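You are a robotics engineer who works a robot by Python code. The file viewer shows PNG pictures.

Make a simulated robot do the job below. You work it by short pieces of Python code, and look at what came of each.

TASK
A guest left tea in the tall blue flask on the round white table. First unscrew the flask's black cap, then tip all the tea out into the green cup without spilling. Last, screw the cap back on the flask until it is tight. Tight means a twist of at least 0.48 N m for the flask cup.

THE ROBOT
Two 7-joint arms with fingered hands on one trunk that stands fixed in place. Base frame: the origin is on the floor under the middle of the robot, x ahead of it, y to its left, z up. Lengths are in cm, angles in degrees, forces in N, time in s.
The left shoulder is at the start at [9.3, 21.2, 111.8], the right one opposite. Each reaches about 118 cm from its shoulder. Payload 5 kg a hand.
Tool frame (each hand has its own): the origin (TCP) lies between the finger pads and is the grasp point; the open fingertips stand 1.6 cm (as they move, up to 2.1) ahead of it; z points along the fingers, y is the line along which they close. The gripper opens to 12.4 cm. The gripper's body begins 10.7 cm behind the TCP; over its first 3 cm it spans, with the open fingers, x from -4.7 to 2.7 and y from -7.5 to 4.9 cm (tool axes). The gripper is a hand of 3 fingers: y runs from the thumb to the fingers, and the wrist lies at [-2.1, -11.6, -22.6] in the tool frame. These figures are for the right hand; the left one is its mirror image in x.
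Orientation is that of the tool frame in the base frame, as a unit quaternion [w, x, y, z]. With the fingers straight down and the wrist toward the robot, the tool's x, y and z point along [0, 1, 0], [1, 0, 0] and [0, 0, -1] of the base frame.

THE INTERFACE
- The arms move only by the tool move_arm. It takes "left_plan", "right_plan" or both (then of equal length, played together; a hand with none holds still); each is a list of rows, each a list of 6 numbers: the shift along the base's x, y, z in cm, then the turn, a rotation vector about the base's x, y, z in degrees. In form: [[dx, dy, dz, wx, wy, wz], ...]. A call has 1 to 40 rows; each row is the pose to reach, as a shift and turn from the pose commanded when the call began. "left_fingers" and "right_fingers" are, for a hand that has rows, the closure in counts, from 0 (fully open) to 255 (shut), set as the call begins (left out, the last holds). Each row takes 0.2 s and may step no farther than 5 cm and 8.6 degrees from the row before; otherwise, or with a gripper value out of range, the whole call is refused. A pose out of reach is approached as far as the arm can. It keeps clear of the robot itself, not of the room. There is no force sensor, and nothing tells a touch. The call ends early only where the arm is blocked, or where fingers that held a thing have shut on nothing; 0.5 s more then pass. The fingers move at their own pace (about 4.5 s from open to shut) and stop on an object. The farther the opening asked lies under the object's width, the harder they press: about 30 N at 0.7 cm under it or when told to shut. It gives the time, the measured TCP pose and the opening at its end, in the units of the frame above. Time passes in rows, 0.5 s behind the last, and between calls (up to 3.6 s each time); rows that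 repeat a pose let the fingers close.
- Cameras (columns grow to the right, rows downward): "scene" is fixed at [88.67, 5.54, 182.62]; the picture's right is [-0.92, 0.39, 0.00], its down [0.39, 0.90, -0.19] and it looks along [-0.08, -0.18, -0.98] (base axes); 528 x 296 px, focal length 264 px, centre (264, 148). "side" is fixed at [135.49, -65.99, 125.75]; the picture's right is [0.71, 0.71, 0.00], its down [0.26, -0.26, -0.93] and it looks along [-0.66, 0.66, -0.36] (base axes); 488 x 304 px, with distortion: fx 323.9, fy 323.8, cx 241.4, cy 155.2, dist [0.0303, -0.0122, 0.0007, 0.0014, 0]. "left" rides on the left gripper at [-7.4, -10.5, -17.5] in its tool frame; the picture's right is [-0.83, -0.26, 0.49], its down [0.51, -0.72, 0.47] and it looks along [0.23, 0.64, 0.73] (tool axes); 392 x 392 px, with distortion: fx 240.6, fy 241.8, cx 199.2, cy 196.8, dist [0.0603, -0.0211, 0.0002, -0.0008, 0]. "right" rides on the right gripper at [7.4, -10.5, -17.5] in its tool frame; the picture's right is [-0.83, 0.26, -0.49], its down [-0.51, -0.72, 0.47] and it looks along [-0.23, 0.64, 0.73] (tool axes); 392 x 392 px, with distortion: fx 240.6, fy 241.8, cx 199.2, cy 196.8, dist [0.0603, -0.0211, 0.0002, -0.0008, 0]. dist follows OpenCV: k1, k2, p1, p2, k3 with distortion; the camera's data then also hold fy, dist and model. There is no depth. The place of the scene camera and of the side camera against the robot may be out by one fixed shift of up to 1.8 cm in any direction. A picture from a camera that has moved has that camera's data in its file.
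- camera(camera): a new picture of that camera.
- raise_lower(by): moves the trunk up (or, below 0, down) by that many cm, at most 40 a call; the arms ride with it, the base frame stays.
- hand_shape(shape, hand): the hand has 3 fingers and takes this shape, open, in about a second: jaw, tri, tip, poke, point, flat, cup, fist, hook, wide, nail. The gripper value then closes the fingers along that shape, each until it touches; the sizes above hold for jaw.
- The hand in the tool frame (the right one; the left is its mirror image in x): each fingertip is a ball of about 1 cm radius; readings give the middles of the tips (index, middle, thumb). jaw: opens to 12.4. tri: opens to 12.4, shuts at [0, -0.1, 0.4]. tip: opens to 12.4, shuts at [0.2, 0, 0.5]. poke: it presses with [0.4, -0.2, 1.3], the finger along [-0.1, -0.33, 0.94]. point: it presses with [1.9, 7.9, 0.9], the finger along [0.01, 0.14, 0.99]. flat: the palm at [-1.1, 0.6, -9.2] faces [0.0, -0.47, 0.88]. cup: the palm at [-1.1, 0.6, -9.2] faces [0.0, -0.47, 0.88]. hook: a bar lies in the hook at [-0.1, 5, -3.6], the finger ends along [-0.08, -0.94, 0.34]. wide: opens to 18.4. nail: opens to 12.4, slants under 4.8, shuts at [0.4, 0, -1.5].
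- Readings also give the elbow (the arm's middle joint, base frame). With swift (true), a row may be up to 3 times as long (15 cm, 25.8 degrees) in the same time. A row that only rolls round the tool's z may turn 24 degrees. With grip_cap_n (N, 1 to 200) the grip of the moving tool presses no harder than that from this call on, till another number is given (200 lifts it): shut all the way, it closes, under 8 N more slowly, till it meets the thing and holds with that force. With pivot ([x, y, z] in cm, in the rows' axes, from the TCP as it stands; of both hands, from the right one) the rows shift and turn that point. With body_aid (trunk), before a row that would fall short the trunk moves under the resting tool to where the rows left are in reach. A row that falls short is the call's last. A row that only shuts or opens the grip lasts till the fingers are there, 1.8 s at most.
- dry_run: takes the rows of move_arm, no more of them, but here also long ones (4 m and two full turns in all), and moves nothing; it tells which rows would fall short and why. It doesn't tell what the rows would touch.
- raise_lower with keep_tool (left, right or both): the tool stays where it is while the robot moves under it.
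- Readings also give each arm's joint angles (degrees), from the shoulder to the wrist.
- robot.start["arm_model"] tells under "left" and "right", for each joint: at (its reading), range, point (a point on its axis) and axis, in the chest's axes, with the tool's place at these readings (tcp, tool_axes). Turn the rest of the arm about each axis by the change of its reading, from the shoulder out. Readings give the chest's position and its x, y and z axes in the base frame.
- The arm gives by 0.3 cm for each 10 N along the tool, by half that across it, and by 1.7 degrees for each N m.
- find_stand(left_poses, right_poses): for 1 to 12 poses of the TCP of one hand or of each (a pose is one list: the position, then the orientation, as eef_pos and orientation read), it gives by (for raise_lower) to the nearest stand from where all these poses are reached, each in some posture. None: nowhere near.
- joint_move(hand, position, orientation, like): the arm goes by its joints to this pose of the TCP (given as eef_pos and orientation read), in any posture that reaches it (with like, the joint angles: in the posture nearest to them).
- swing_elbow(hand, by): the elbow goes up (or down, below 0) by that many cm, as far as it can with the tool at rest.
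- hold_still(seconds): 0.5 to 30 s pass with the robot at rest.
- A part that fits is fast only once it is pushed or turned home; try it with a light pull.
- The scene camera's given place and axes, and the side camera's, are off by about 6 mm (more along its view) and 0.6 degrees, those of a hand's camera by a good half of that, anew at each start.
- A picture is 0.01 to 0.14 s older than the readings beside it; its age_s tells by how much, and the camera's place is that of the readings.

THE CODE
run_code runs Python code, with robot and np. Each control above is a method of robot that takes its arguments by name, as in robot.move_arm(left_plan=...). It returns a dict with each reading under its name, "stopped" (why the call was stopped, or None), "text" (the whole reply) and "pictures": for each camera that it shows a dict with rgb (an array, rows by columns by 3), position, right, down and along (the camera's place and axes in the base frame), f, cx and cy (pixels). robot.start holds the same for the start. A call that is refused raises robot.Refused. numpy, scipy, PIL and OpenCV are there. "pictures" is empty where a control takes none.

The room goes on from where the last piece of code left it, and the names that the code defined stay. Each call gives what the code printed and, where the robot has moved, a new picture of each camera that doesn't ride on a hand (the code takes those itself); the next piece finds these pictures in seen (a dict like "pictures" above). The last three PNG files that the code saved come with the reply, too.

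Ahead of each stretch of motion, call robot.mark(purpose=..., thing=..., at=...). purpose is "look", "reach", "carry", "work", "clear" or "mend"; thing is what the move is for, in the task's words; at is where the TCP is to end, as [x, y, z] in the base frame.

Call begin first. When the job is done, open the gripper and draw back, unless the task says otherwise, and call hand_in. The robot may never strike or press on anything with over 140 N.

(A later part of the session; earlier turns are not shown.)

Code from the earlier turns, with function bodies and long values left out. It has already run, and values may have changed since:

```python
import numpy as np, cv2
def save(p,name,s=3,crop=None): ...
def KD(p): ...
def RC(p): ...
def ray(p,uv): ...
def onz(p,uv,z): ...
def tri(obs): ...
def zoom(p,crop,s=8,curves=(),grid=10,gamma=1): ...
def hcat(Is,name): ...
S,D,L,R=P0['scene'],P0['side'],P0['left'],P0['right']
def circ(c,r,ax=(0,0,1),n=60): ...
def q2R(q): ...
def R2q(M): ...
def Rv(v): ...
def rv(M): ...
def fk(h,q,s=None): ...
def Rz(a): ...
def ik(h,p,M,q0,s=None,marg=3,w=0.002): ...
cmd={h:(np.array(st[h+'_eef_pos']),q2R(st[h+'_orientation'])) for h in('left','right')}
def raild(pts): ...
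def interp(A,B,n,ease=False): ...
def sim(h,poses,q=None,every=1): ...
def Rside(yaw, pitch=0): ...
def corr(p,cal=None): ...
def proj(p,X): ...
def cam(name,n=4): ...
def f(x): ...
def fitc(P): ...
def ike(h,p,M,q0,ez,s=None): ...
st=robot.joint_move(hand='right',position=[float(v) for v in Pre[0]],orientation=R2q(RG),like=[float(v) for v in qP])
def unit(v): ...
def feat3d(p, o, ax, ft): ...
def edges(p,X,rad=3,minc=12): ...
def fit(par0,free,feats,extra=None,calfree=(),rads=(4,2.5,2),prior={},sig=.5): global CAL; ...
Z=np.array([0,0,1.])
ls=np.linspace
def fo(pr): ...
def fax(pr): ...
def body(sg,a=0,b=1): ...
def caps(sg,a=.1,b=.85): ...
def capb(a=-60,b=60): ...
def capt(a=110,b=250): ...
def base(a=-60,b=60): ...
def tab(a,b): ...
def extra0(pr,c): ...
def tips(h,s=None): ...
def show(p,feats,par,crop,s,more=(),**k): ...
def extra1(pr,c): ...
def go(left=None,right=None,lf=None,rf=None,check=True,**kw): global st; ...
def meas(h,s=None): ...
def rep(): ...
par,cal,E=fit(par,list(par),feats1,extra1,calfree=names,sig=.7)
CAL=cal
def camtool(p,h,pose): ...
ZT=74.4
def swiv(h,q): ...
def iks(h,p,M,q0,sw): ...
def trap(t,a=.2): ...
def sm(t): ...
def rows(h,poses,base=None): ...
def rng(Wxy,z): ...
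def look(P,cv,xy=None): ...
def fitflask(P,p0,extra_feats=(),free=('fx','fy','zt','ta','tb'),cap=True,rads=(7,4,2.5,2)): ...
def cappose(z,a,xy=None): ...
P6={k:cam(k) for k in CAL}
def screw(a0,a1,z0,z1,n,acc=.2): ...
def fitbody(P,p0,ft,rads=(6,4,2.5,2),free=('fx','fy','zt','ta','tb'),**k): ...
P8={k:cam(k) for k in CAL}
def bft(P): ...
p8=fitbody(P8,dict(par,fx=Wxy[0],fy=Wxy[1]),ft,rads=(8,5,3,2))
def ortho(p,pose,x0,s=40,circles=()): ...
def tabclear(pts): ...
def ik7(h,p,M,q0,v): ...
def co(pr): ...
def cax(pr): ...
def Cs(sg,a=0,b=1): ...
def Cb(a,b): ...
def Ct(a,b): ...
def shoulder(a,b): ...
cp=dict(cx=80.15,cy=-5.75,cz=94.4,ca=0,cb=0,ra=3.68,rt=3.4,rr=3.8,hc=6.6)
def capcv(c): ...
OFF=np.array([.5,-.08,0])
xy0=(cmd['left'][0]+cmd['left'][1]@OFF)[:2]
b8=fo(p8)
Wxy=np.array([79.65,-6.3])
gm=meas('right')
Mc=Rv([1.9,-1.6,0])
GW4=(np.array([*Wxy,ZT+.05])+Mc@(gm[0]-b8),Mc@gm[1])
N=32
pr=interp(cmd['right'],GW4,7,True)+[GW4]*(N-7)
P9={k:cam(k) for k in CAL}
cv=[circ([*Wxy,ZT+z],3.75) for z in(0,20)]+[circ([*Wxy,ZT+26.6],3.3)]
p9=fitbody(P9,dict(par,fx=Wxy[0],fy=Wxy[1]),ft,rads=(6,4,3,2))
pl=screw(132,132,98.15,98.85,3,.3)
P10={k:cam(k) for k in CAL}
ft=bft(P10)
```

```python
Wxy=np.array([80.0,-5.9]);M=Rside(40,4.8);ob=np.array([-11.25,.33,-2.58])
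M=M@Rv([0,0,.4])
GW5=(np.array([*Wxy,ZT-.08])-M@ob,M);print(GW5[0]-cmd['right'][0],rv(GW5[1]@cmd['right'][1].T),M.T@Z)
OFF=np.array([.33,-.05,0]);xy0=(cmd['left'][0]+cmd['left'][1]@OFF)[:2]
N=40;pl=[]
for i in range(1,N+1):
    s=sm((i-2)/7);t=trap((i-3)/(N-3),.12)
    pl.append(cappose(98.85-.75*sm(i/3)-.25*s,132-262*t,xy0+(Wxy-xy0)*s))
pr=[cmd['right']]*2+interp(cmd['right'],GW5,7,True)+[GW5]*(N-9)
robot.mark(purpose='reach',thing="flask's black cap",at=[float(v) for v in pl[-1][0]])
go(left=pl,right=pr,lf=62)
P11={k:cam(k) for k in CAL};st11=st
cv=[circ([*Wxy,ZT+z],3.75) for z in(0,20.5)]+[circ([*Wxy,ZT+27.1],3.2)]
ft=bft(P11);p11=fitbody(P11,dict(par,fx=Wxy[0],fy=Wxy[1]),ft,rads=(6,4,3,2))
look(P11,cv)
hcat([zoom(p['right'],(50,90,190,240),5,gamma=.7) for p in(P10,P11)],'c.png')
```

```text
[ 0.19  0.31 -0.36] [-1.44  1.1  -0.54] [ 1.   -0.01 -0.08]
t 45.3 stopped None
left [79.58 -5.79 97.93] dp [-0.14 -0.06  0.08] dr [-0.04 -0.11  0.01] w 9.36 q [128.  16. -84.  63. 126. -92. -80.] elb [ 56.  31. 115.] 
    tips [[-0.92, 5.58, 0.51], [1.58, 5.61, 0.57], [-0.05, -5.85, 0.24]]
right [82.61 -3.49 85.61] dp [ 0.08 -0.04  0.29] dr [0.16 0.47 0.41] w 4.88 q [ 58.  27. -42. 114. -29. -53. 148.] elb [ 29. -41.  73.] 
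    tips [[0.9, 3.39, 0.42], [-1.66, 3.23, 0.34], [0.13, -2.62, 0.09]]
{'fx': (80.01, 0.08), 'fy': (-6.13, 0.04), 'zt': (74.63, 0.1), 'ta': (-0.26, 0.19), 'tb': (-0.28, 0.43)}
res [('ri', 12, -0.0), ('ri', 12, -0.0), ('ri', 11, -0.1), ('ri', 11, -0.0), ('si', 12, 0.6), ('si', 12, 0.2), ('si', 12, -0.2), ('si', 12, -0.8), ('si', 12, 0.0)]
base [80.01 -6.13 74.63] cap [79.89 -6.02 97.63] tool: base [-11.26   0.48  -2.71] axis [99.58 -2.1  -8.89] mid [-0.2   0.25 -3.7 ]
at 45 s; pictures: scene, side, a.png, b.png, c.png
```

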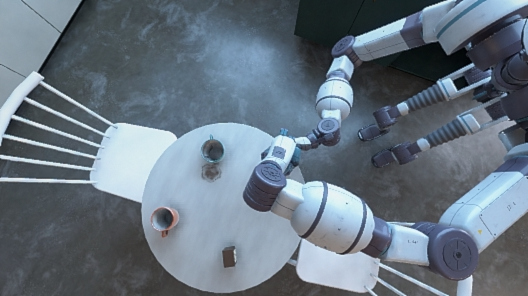

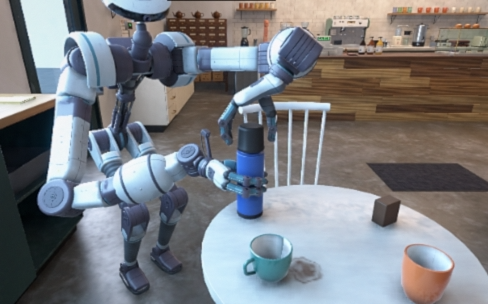

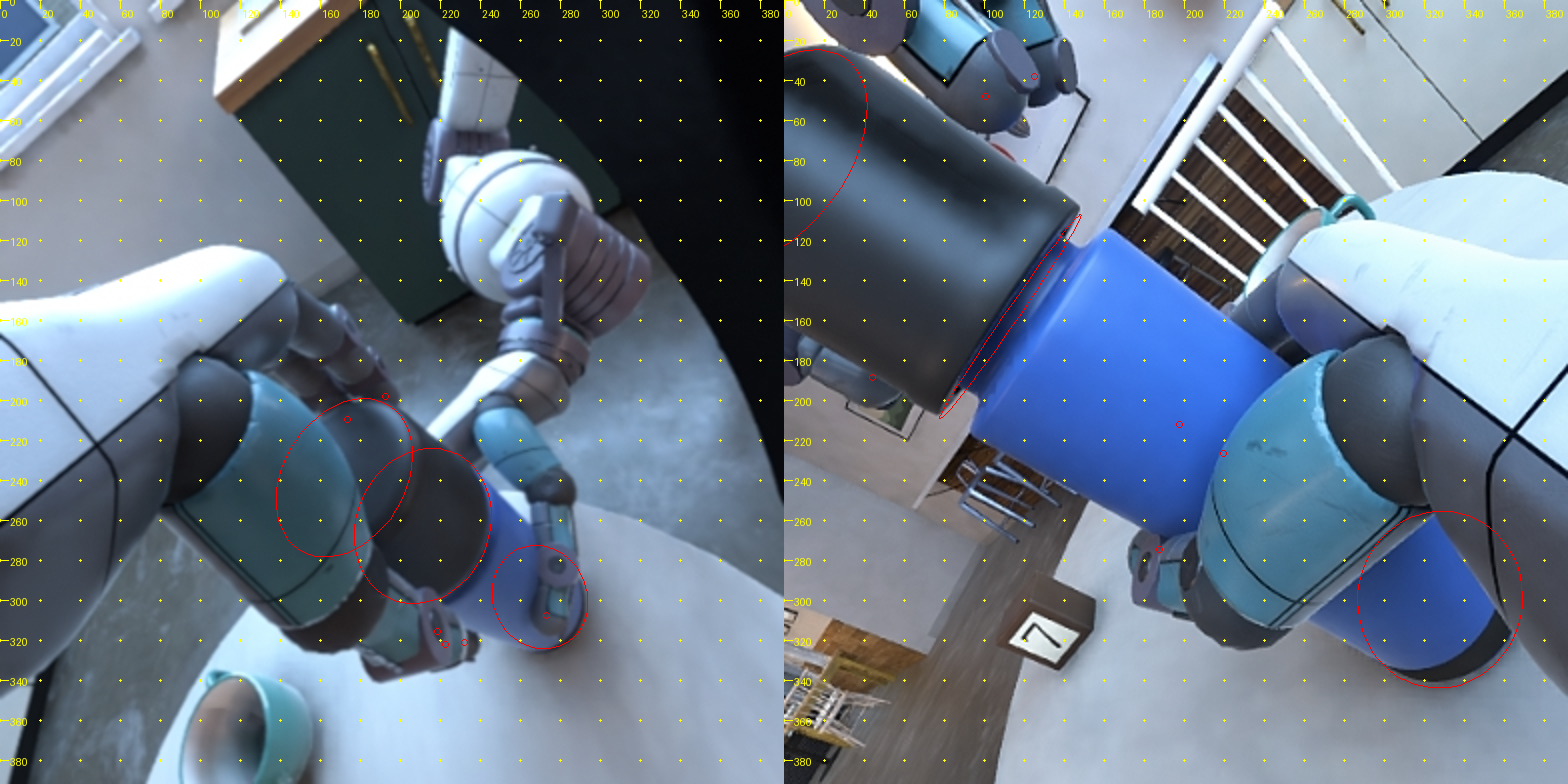

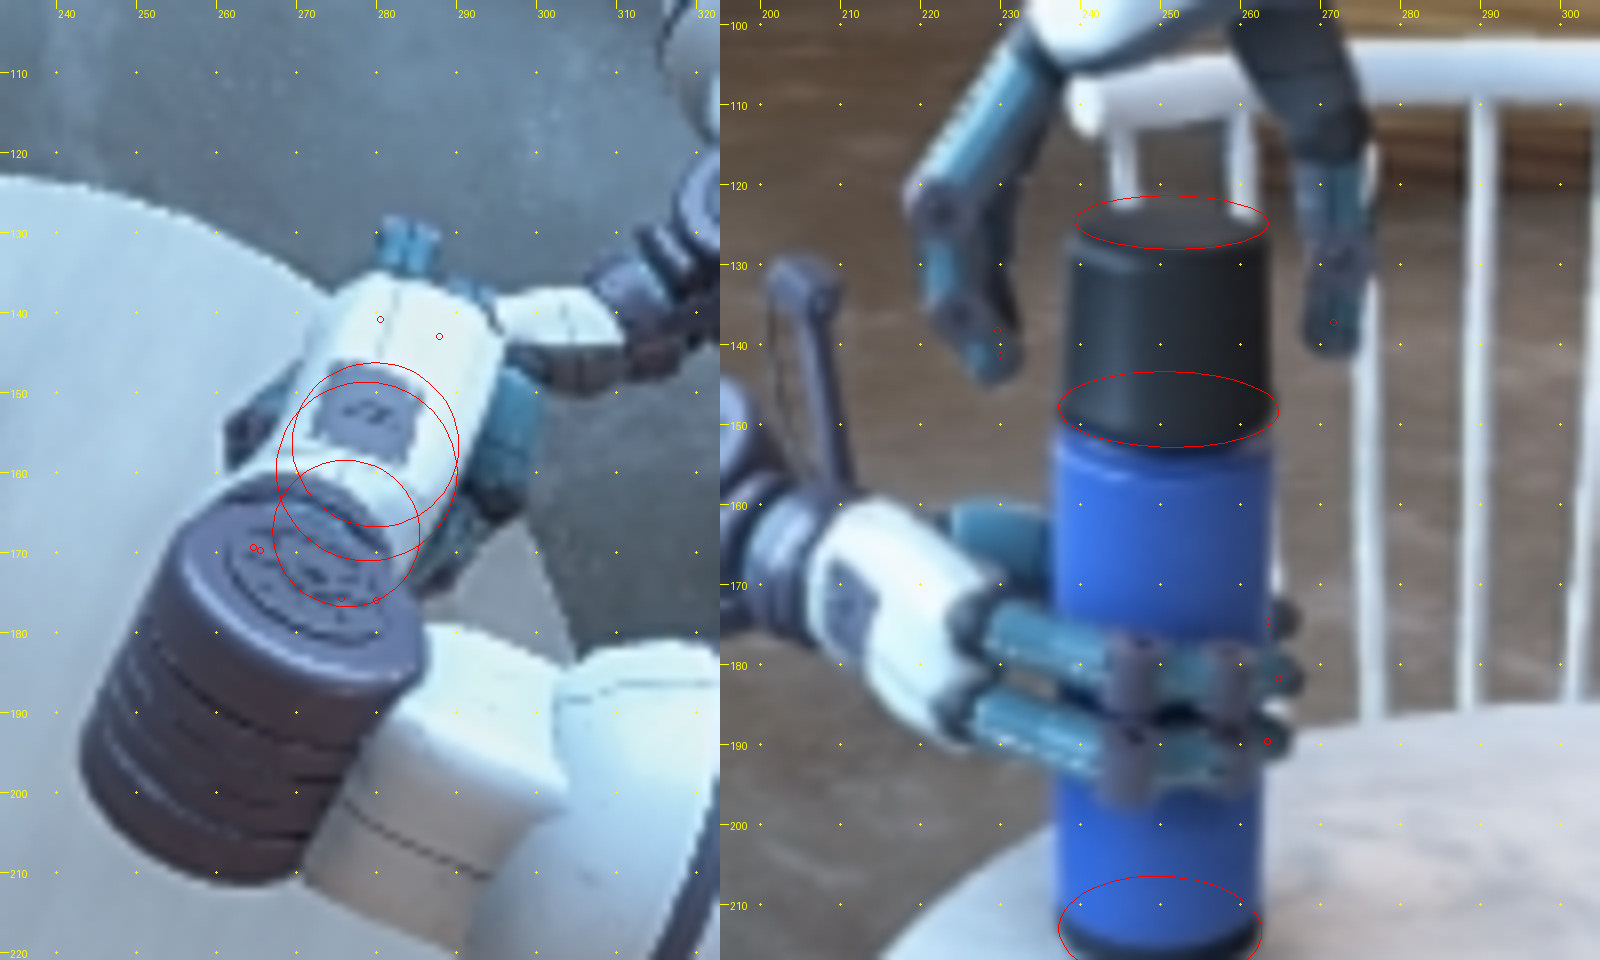

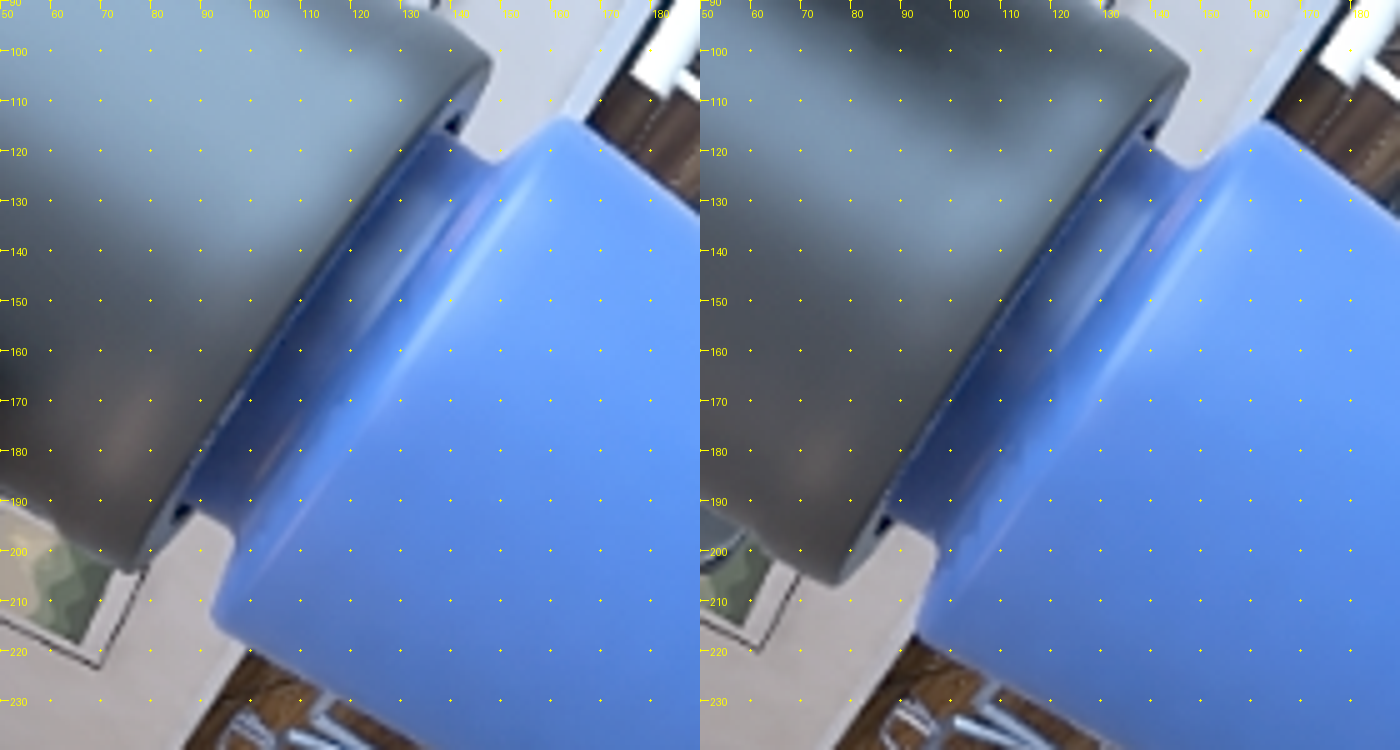

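```python
Wxy=np.array([79.95,-5.95])
go(left=[cappose(97.85,-130)],lf=255)
P12={k:cam(k) for k in CAL};st12=st
N=20;pl=[cappose(97.85+.22*trap(i/N,.15)+.35*sm((i-8)/12),-130+130*trap(i/N,.15)) for i in range(1,N+1)]
robot.mark(purpose='work',thing="flask's black cap",at=[float(v) for v in pl[-1][0]])
go(left=pl)
P13={k:cam(k) for k in CAL};st13=st
ft=bft(P13);p13=fitbody(P13,p11,ft,rads=(4,3,2))
look(P13,cv)
hcat([zoom(p['right'],(50,80,190,240),5,gamma=.7) for p in(P12,P13)],'c.png')
```

```text
t 47.4 stopped None
left [79.64 -5.78 97.74] dp [-0.03 -0.   -0.11] dr [ 0.07 -0.15  0.01] w 6.16 q [128.  16. -84.  63. 126. -92. -80.] elb [ 56.  31. 115.] 
    tips [[-0.81, 3.93, 0.49], [1.61, 4.15, 0.51], [-0.04, -4.44, 0.34]]
right [82.62 -3.48 85.6 ] dp [ 0.09 -0.03  0.28] dr [0.16 0.47 0.41] w 4.88 q [ 58.  27. -42. 114. -29. -53. 148.] elb [ 29. -41.  73.] 
    tips [[0.9, 3.39, 0.42], [-1.66, 3.23, 0.34], [0.13, -2.62, 0.09]]
t 51.7 stopped None
left [79.94 -6.31 98.4 ] dp [-0.06 -0.03 -0.02] dr [ 0.16 -0.16 -0.08] w 6.01 q [ 150.   21. -112.  100.   74.  -67.   83.] elb [ 51.  35. 130.] 
    tips [[-0.81, 3.93, 0.49], [1.61, 4.15, 0.51], [0.05, -4.49, 0.39]]
right [82.57 -3.45 85.63] dp [ 0.04 -0.    0.31] dr [ 0.11  0.52 -0.28] w 4.88 q [ 58.  26. -42. 114. -30. -53. 148.] elb [ 29. -40.  73.] 
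    tips [[0.9, 3.39, 0.42], [-1.66, 3.23, 0.34], [0.13, -2.62, 0.09]]
{'fx': (80.27, 0.1), 'fy': (-6.07, 0.05), 'zt': (74.82, 0.13), 'ta': (-0.8, 0.19), 'tb': (-2.29, 0.47)}
res [('ri', 12, -0.1), ('ri', 12, -0.0), ('ri', 8, 0.3), ('ri', 6, 0.5), ('si', 10, 0.4), ('si', 12, 1.1), ('si', 12, -0.5), ('si', 12, -0.1), ('si', 12, -0.5)]
base [80.27 -6.07 74.82] cap [79.35 -5.75 97.8 ] tool: base [-11.07   0.7   -2.47] axis [ 99.25  -5.06 -11.11] mid [-0.05  0.14 -3.7 ]
at 52 s; pictures: scene, side, a.png, b.png, c.png
```

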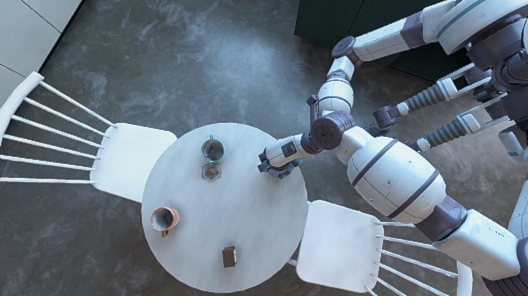

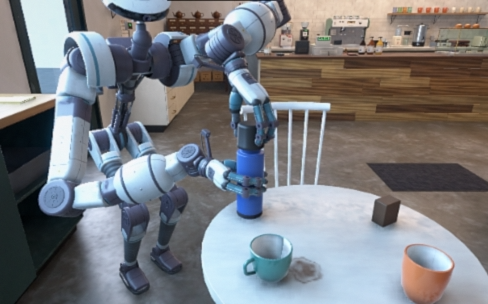

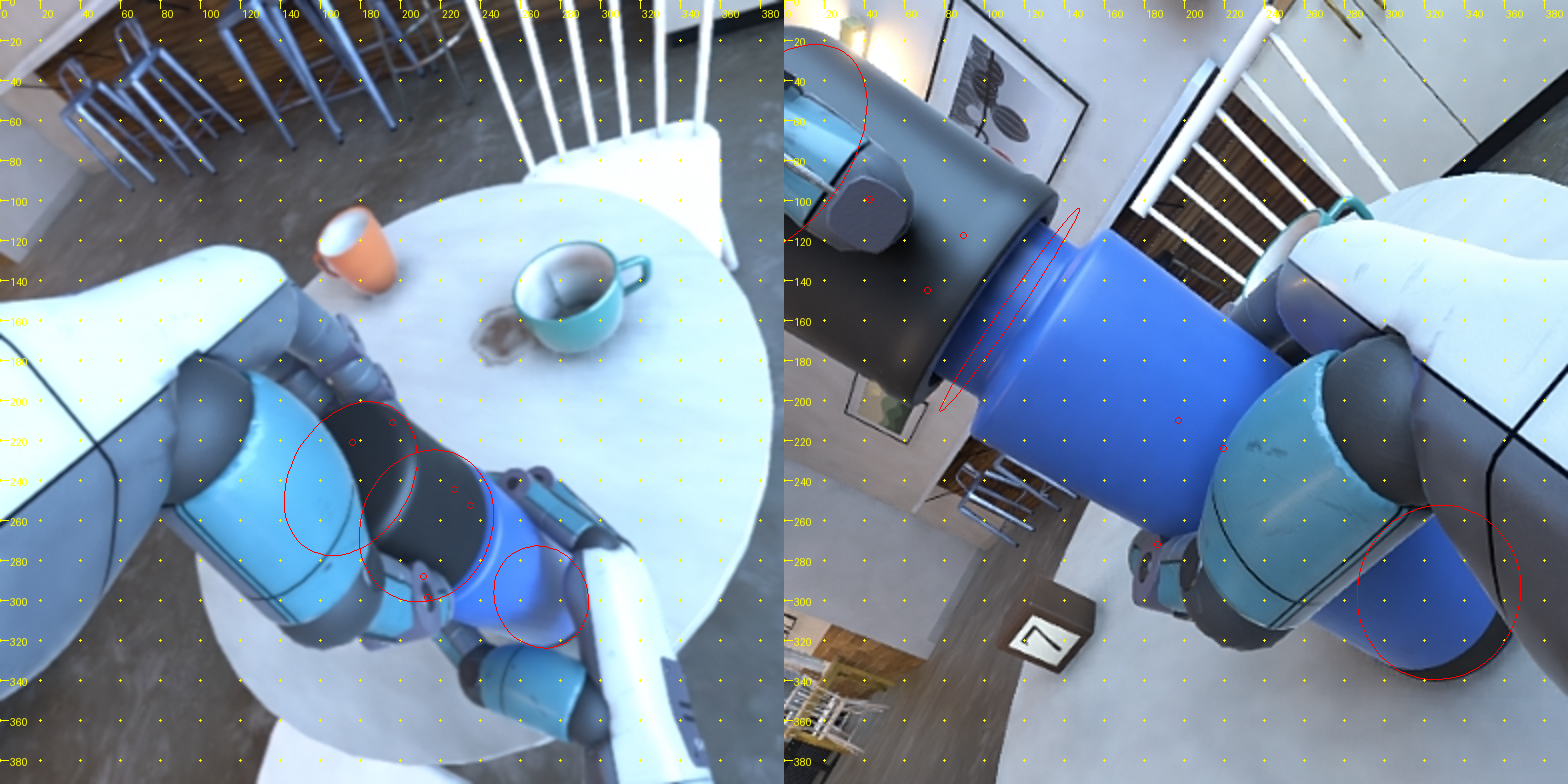

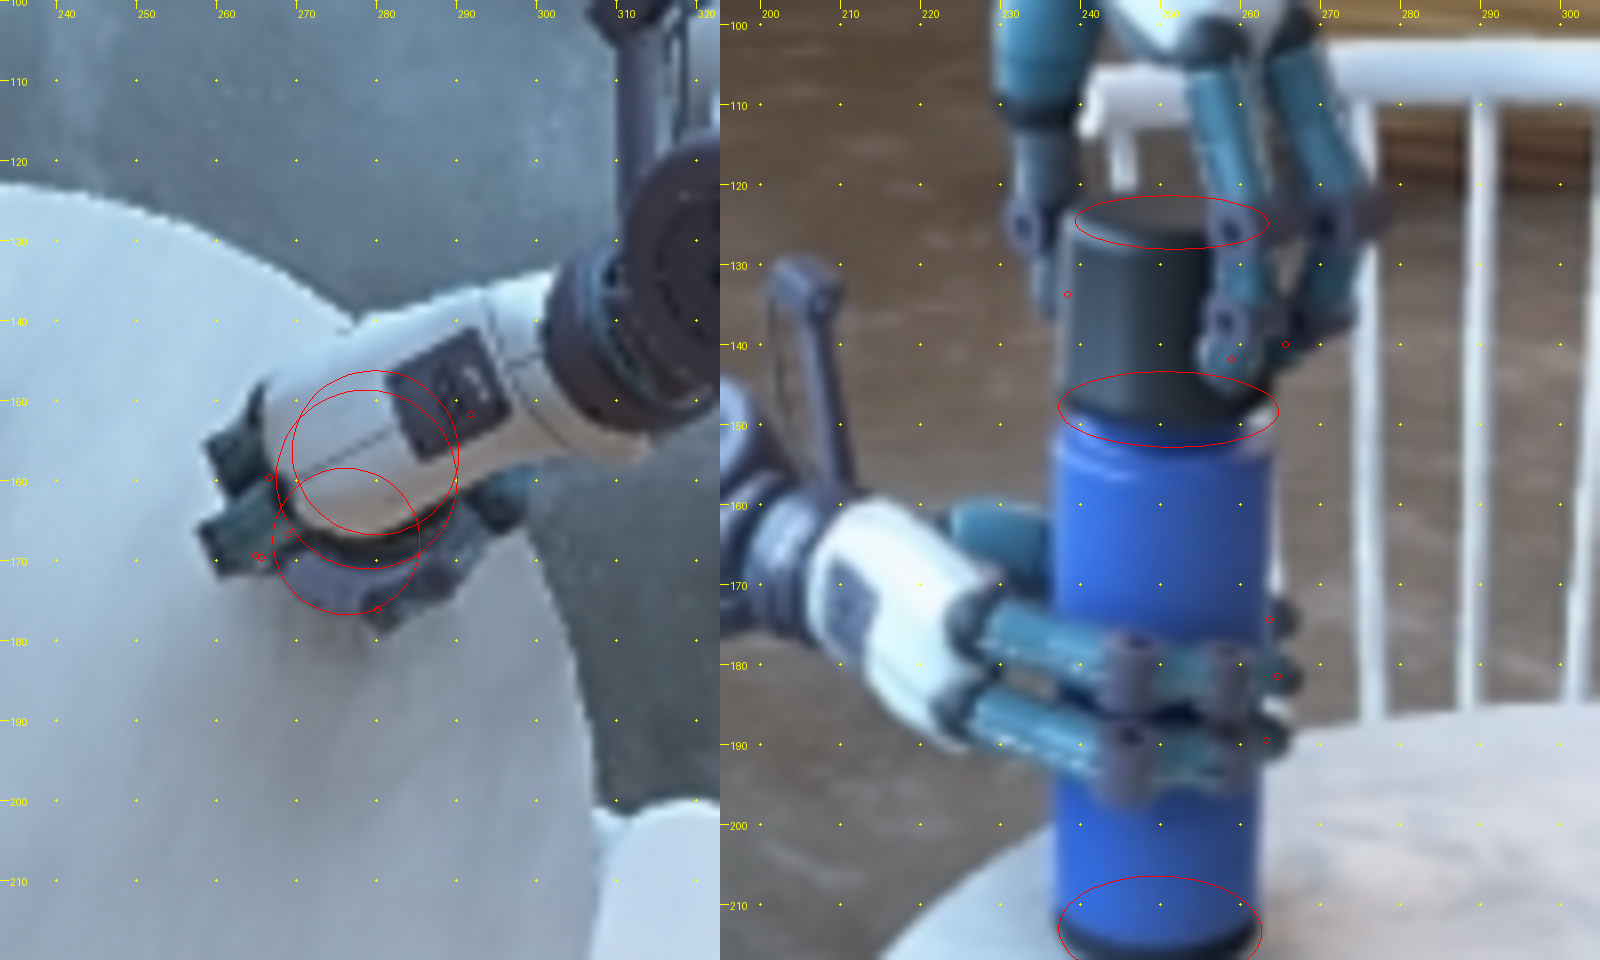

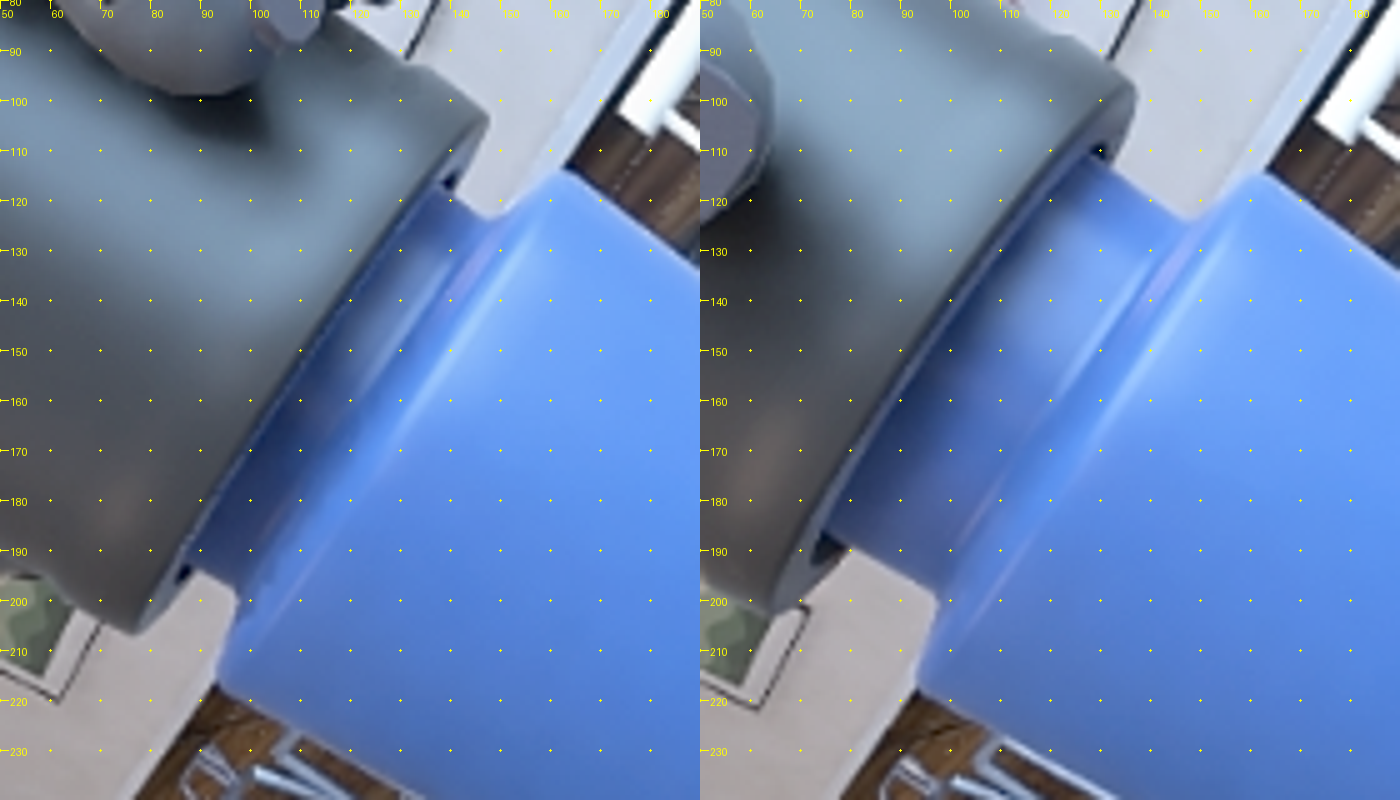

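```python
N=14;l0,M0=cmd['left'];pl=[]
for i in range(1,N+1):
    t=i/N;pl.append((l0+np.array([0,0,10.5*sm(t/.9)])+np.array([0,9,0])*sm((t-.5)/.5),M0))
robot.mark(purpose='carry',thing="flask's black cap",at=[float(v) for v in pl[-1][0]])
go(left=pl)
P14={k:cam(k) for k in CAL};st14=st
ft=bft(P14);p14=fitbody(P14,p11,ft,rads=(6,4,3,2))
look(P14,[circ([*Wxy,74.6+z],r_) for z,r_ in((19.2,3.75),(23,2.75))])
hcat([zoom(P14['right'],(0,40,200,240),4,gamma=.7),zoom(P14['left'],(200,200,392,392),4,gamma=.7)],'c.png')
```

```text
t 55.0 stopped None
left [ 80.04   2.79 108.77] dp [ 0.04  0.07 -0.15] dr [ 0.16 -0.16 -0.16] w 6.01 q [ 152.   32. -101.  101.   78.  -75.   70.] elb [ 47.  44. 130.] 
    tips [[-0.81, 3.93, 0.49], [1.69, 4.01, 0.42], [0.01, -4.49, 0.42]]
right [82.58 -3.46 85.63] dp [ 0.05 -0.01  0.31] dr [ 0.2  0.3 -0.1] w 4.88 q [ 58.  26. -42. 114. -30. -53. 148.] elb [ 29. -40.  73.] 
    tips [[0.9, 3.39, 0.42], [-1.66, 3.23, 0.34], [0.13, -2.62, 0.09]]
{'fx': (79.79, 0.08), 'fy': (-6.01, 0.05), 'zt': (74.51, 0.1), 'ta': (-0.38, 0.2), 'tb': (0.1, 0.44)}
res [('ri', 12, -0.0), ('ri', 12, 0.1), ('ri', 11, -1.0), ('ri', 10, -0.0), ('si', 11, 0.6), ('si', 12, 0.2), ('si', 12, -0.1), ('si', 12, -0.8), ('si', 12, -0.0)]
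base [79.79 -6.01 74.51] cap [79.82 -5.86 97.51] tool: base [-11.4    0.31  -2.82] axis [99.67 -1.7  -8.  ] mid [-0.34  0.13 -3.71]
at 55 s; pictures: scene, side, a.png, b.png, c.png
```

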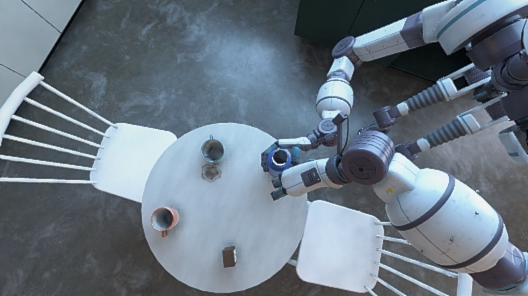

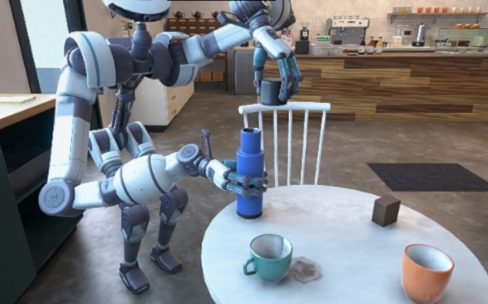

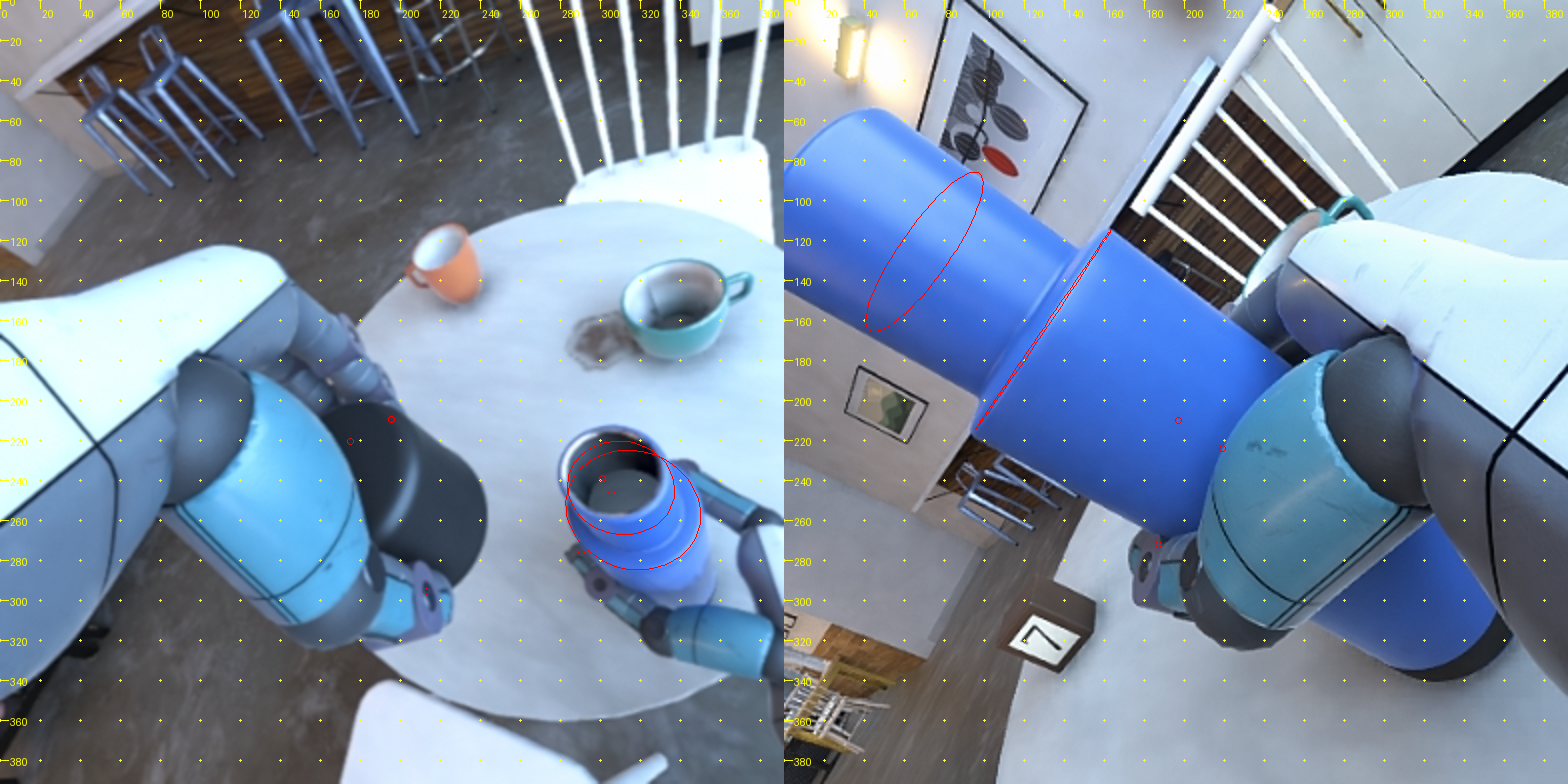

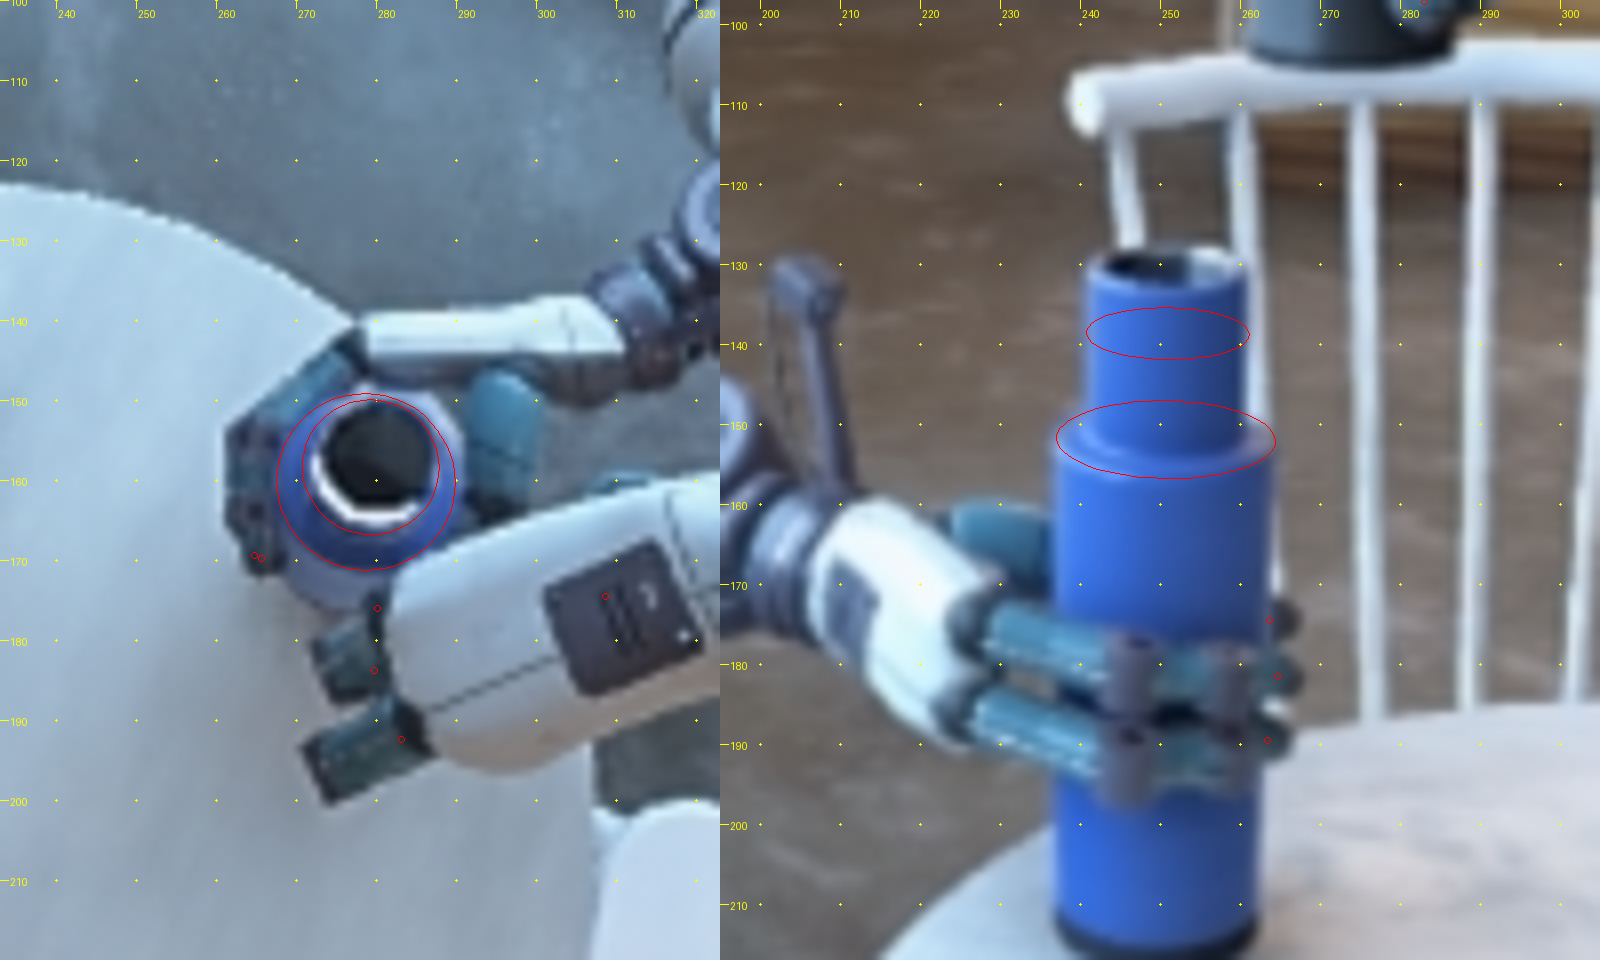

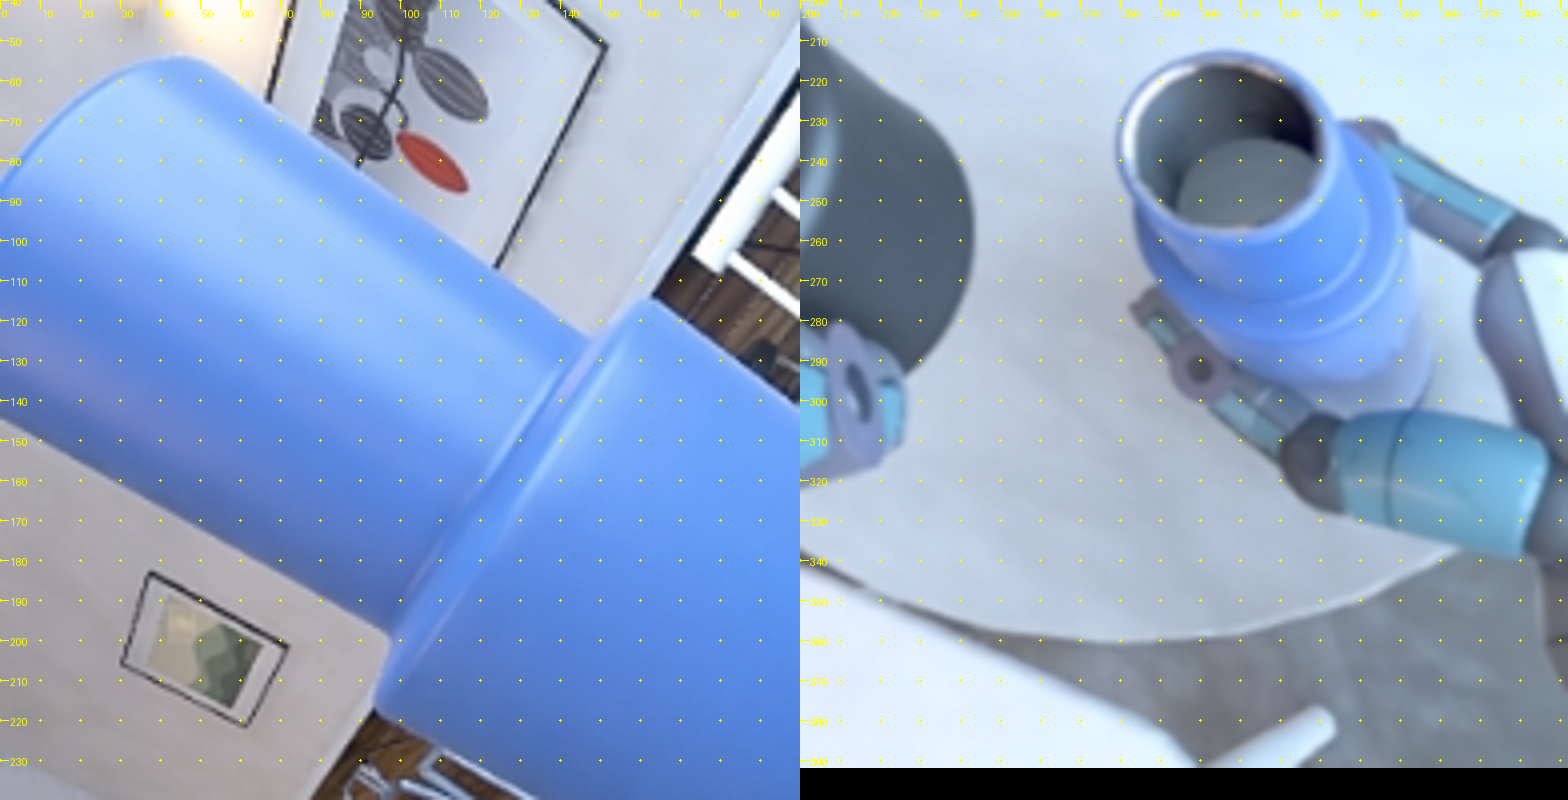

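```python
def neck(sg,a=0,b=1):return lambda p,pr:feat3d(p,fo(pr),fax(pr),('side',sg,20.2,pr['rn'],25,pr['rn'],ls(a,b,10)))
def mouth(a,b,dr=-.08):return lambda p,pr:feat3d(p,fo(pr),fax(pr),('arc',pr['hm']-.08,pr['rn']+dr,ls(a,b,12)))
def rim(a,b):return lambda p,pr:feat3d(p,np.array([pr['ux'],pr['uy'],pr['uz']]),Z,('arc',0,pr['ur'],ls(a,b,14)))
r,l,d,s_=P14['right'],P14['left'],P14['side'],P14['scene']
ft=bft(P14)+[(r,neck(1)),(r,neck(-1)),(r,mouth(-10,80)),(l,mouth(100,180)),(l,mouth(180,260)),(d,neck(-1)),(l,body(1,.1,.5))]
p14=fitbody(P14,dict(p14,rn=2.75,hm=25.5),ft,rads=(3,2.5,2),free=('fx','fy','zt','ta','tb','rn','hm'))
l13=P13['left']
fc=[(p,rim(a,a+80)) for p in(l,l13,d,R) for a in(100,180)]+[(s_,rim(a,a+80)) for a in(60,140,240)]
pc,_,_=fit(dict(ux=100.5,uy=-21,uz=81.5,ur=4.55),['ux','uy','uz','ur'],fc,rads=(2,1.5))
c=np.array([pc['ux'],pc['uy'],pc['uz']]);cv=[circ(c,pc['ur']),circ(c,pc['ur']-.4)]
hcat([zoom(corr(l),(280,110,392,200),6,cv),zoom(corr(l13),(235,100,335,190),6,cv)],'a.png')
hcat([zoom(corr(d),(235,225,325,290),8,cv),zoom(corr(s_),(190,128,240,188),10,cv),show(l,ft,p14,(260,200,370,310),4,[circ(fo(p14)+19.3*fax(p14),2.4),circ(fo(p14)+p14['hm']*fax(p14),2.4)])],'b.png')
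```

```text
{'fx': (79.89, 0.06), 'fy': (-5.97, 0.03), 'zt': (74.44, 0.09), 'ta': (-0.35, 0.1), 'tb': (-1.01, 0.19), 'rn': (2.7, 0.02), 'hm': (25.66, 0.1)}
res [('ri', 12, 0.1), ('ri', 12, -1.1), ('ri', 9, -0.4), ('ri', 10, -0.0), ('si', 11, 0.2), ('si', 12, 0.4), ('si', 12, -0.6), ('si', 12, -0.6), ('si', 12, 0.2), ('ri', 10, -0.5), ('ri', 9, -0.0), ('ri', 10, 0.0), ('le', 12, 0.2), ('le', 10, 0.3), ('si', 10, -0.5), ('le', 12, 0.3)]
base [79.89 -5.97 74.44] cap [79.49 -5.84 97.44] tool: base [-11.46   0.35  -2.7 ] axis [99.5  -2.9  -9.51] mid [-0.41  0.03 -3.76]
{'ux': (100.47, 0.07), 'uy': (-21.33, 0.06), 'uz': (82.08, 0.12), 'ur': (4.14, 0.09)}
res [('le', 14, 0.0), ('le', 10, -0.4), ('le', 13, -0.1), ('le', 9, -0.3), ('si', 13, 0.0), ('si', 14, 0.0), ('ri', 14, -0.5), ('ri', 14, 0.9), ('sc', 14, 0.0), ('sc', 14, 0.1), ('sc', 13, 0.4)]
at 55 s; pictures: a.png, b.png
```

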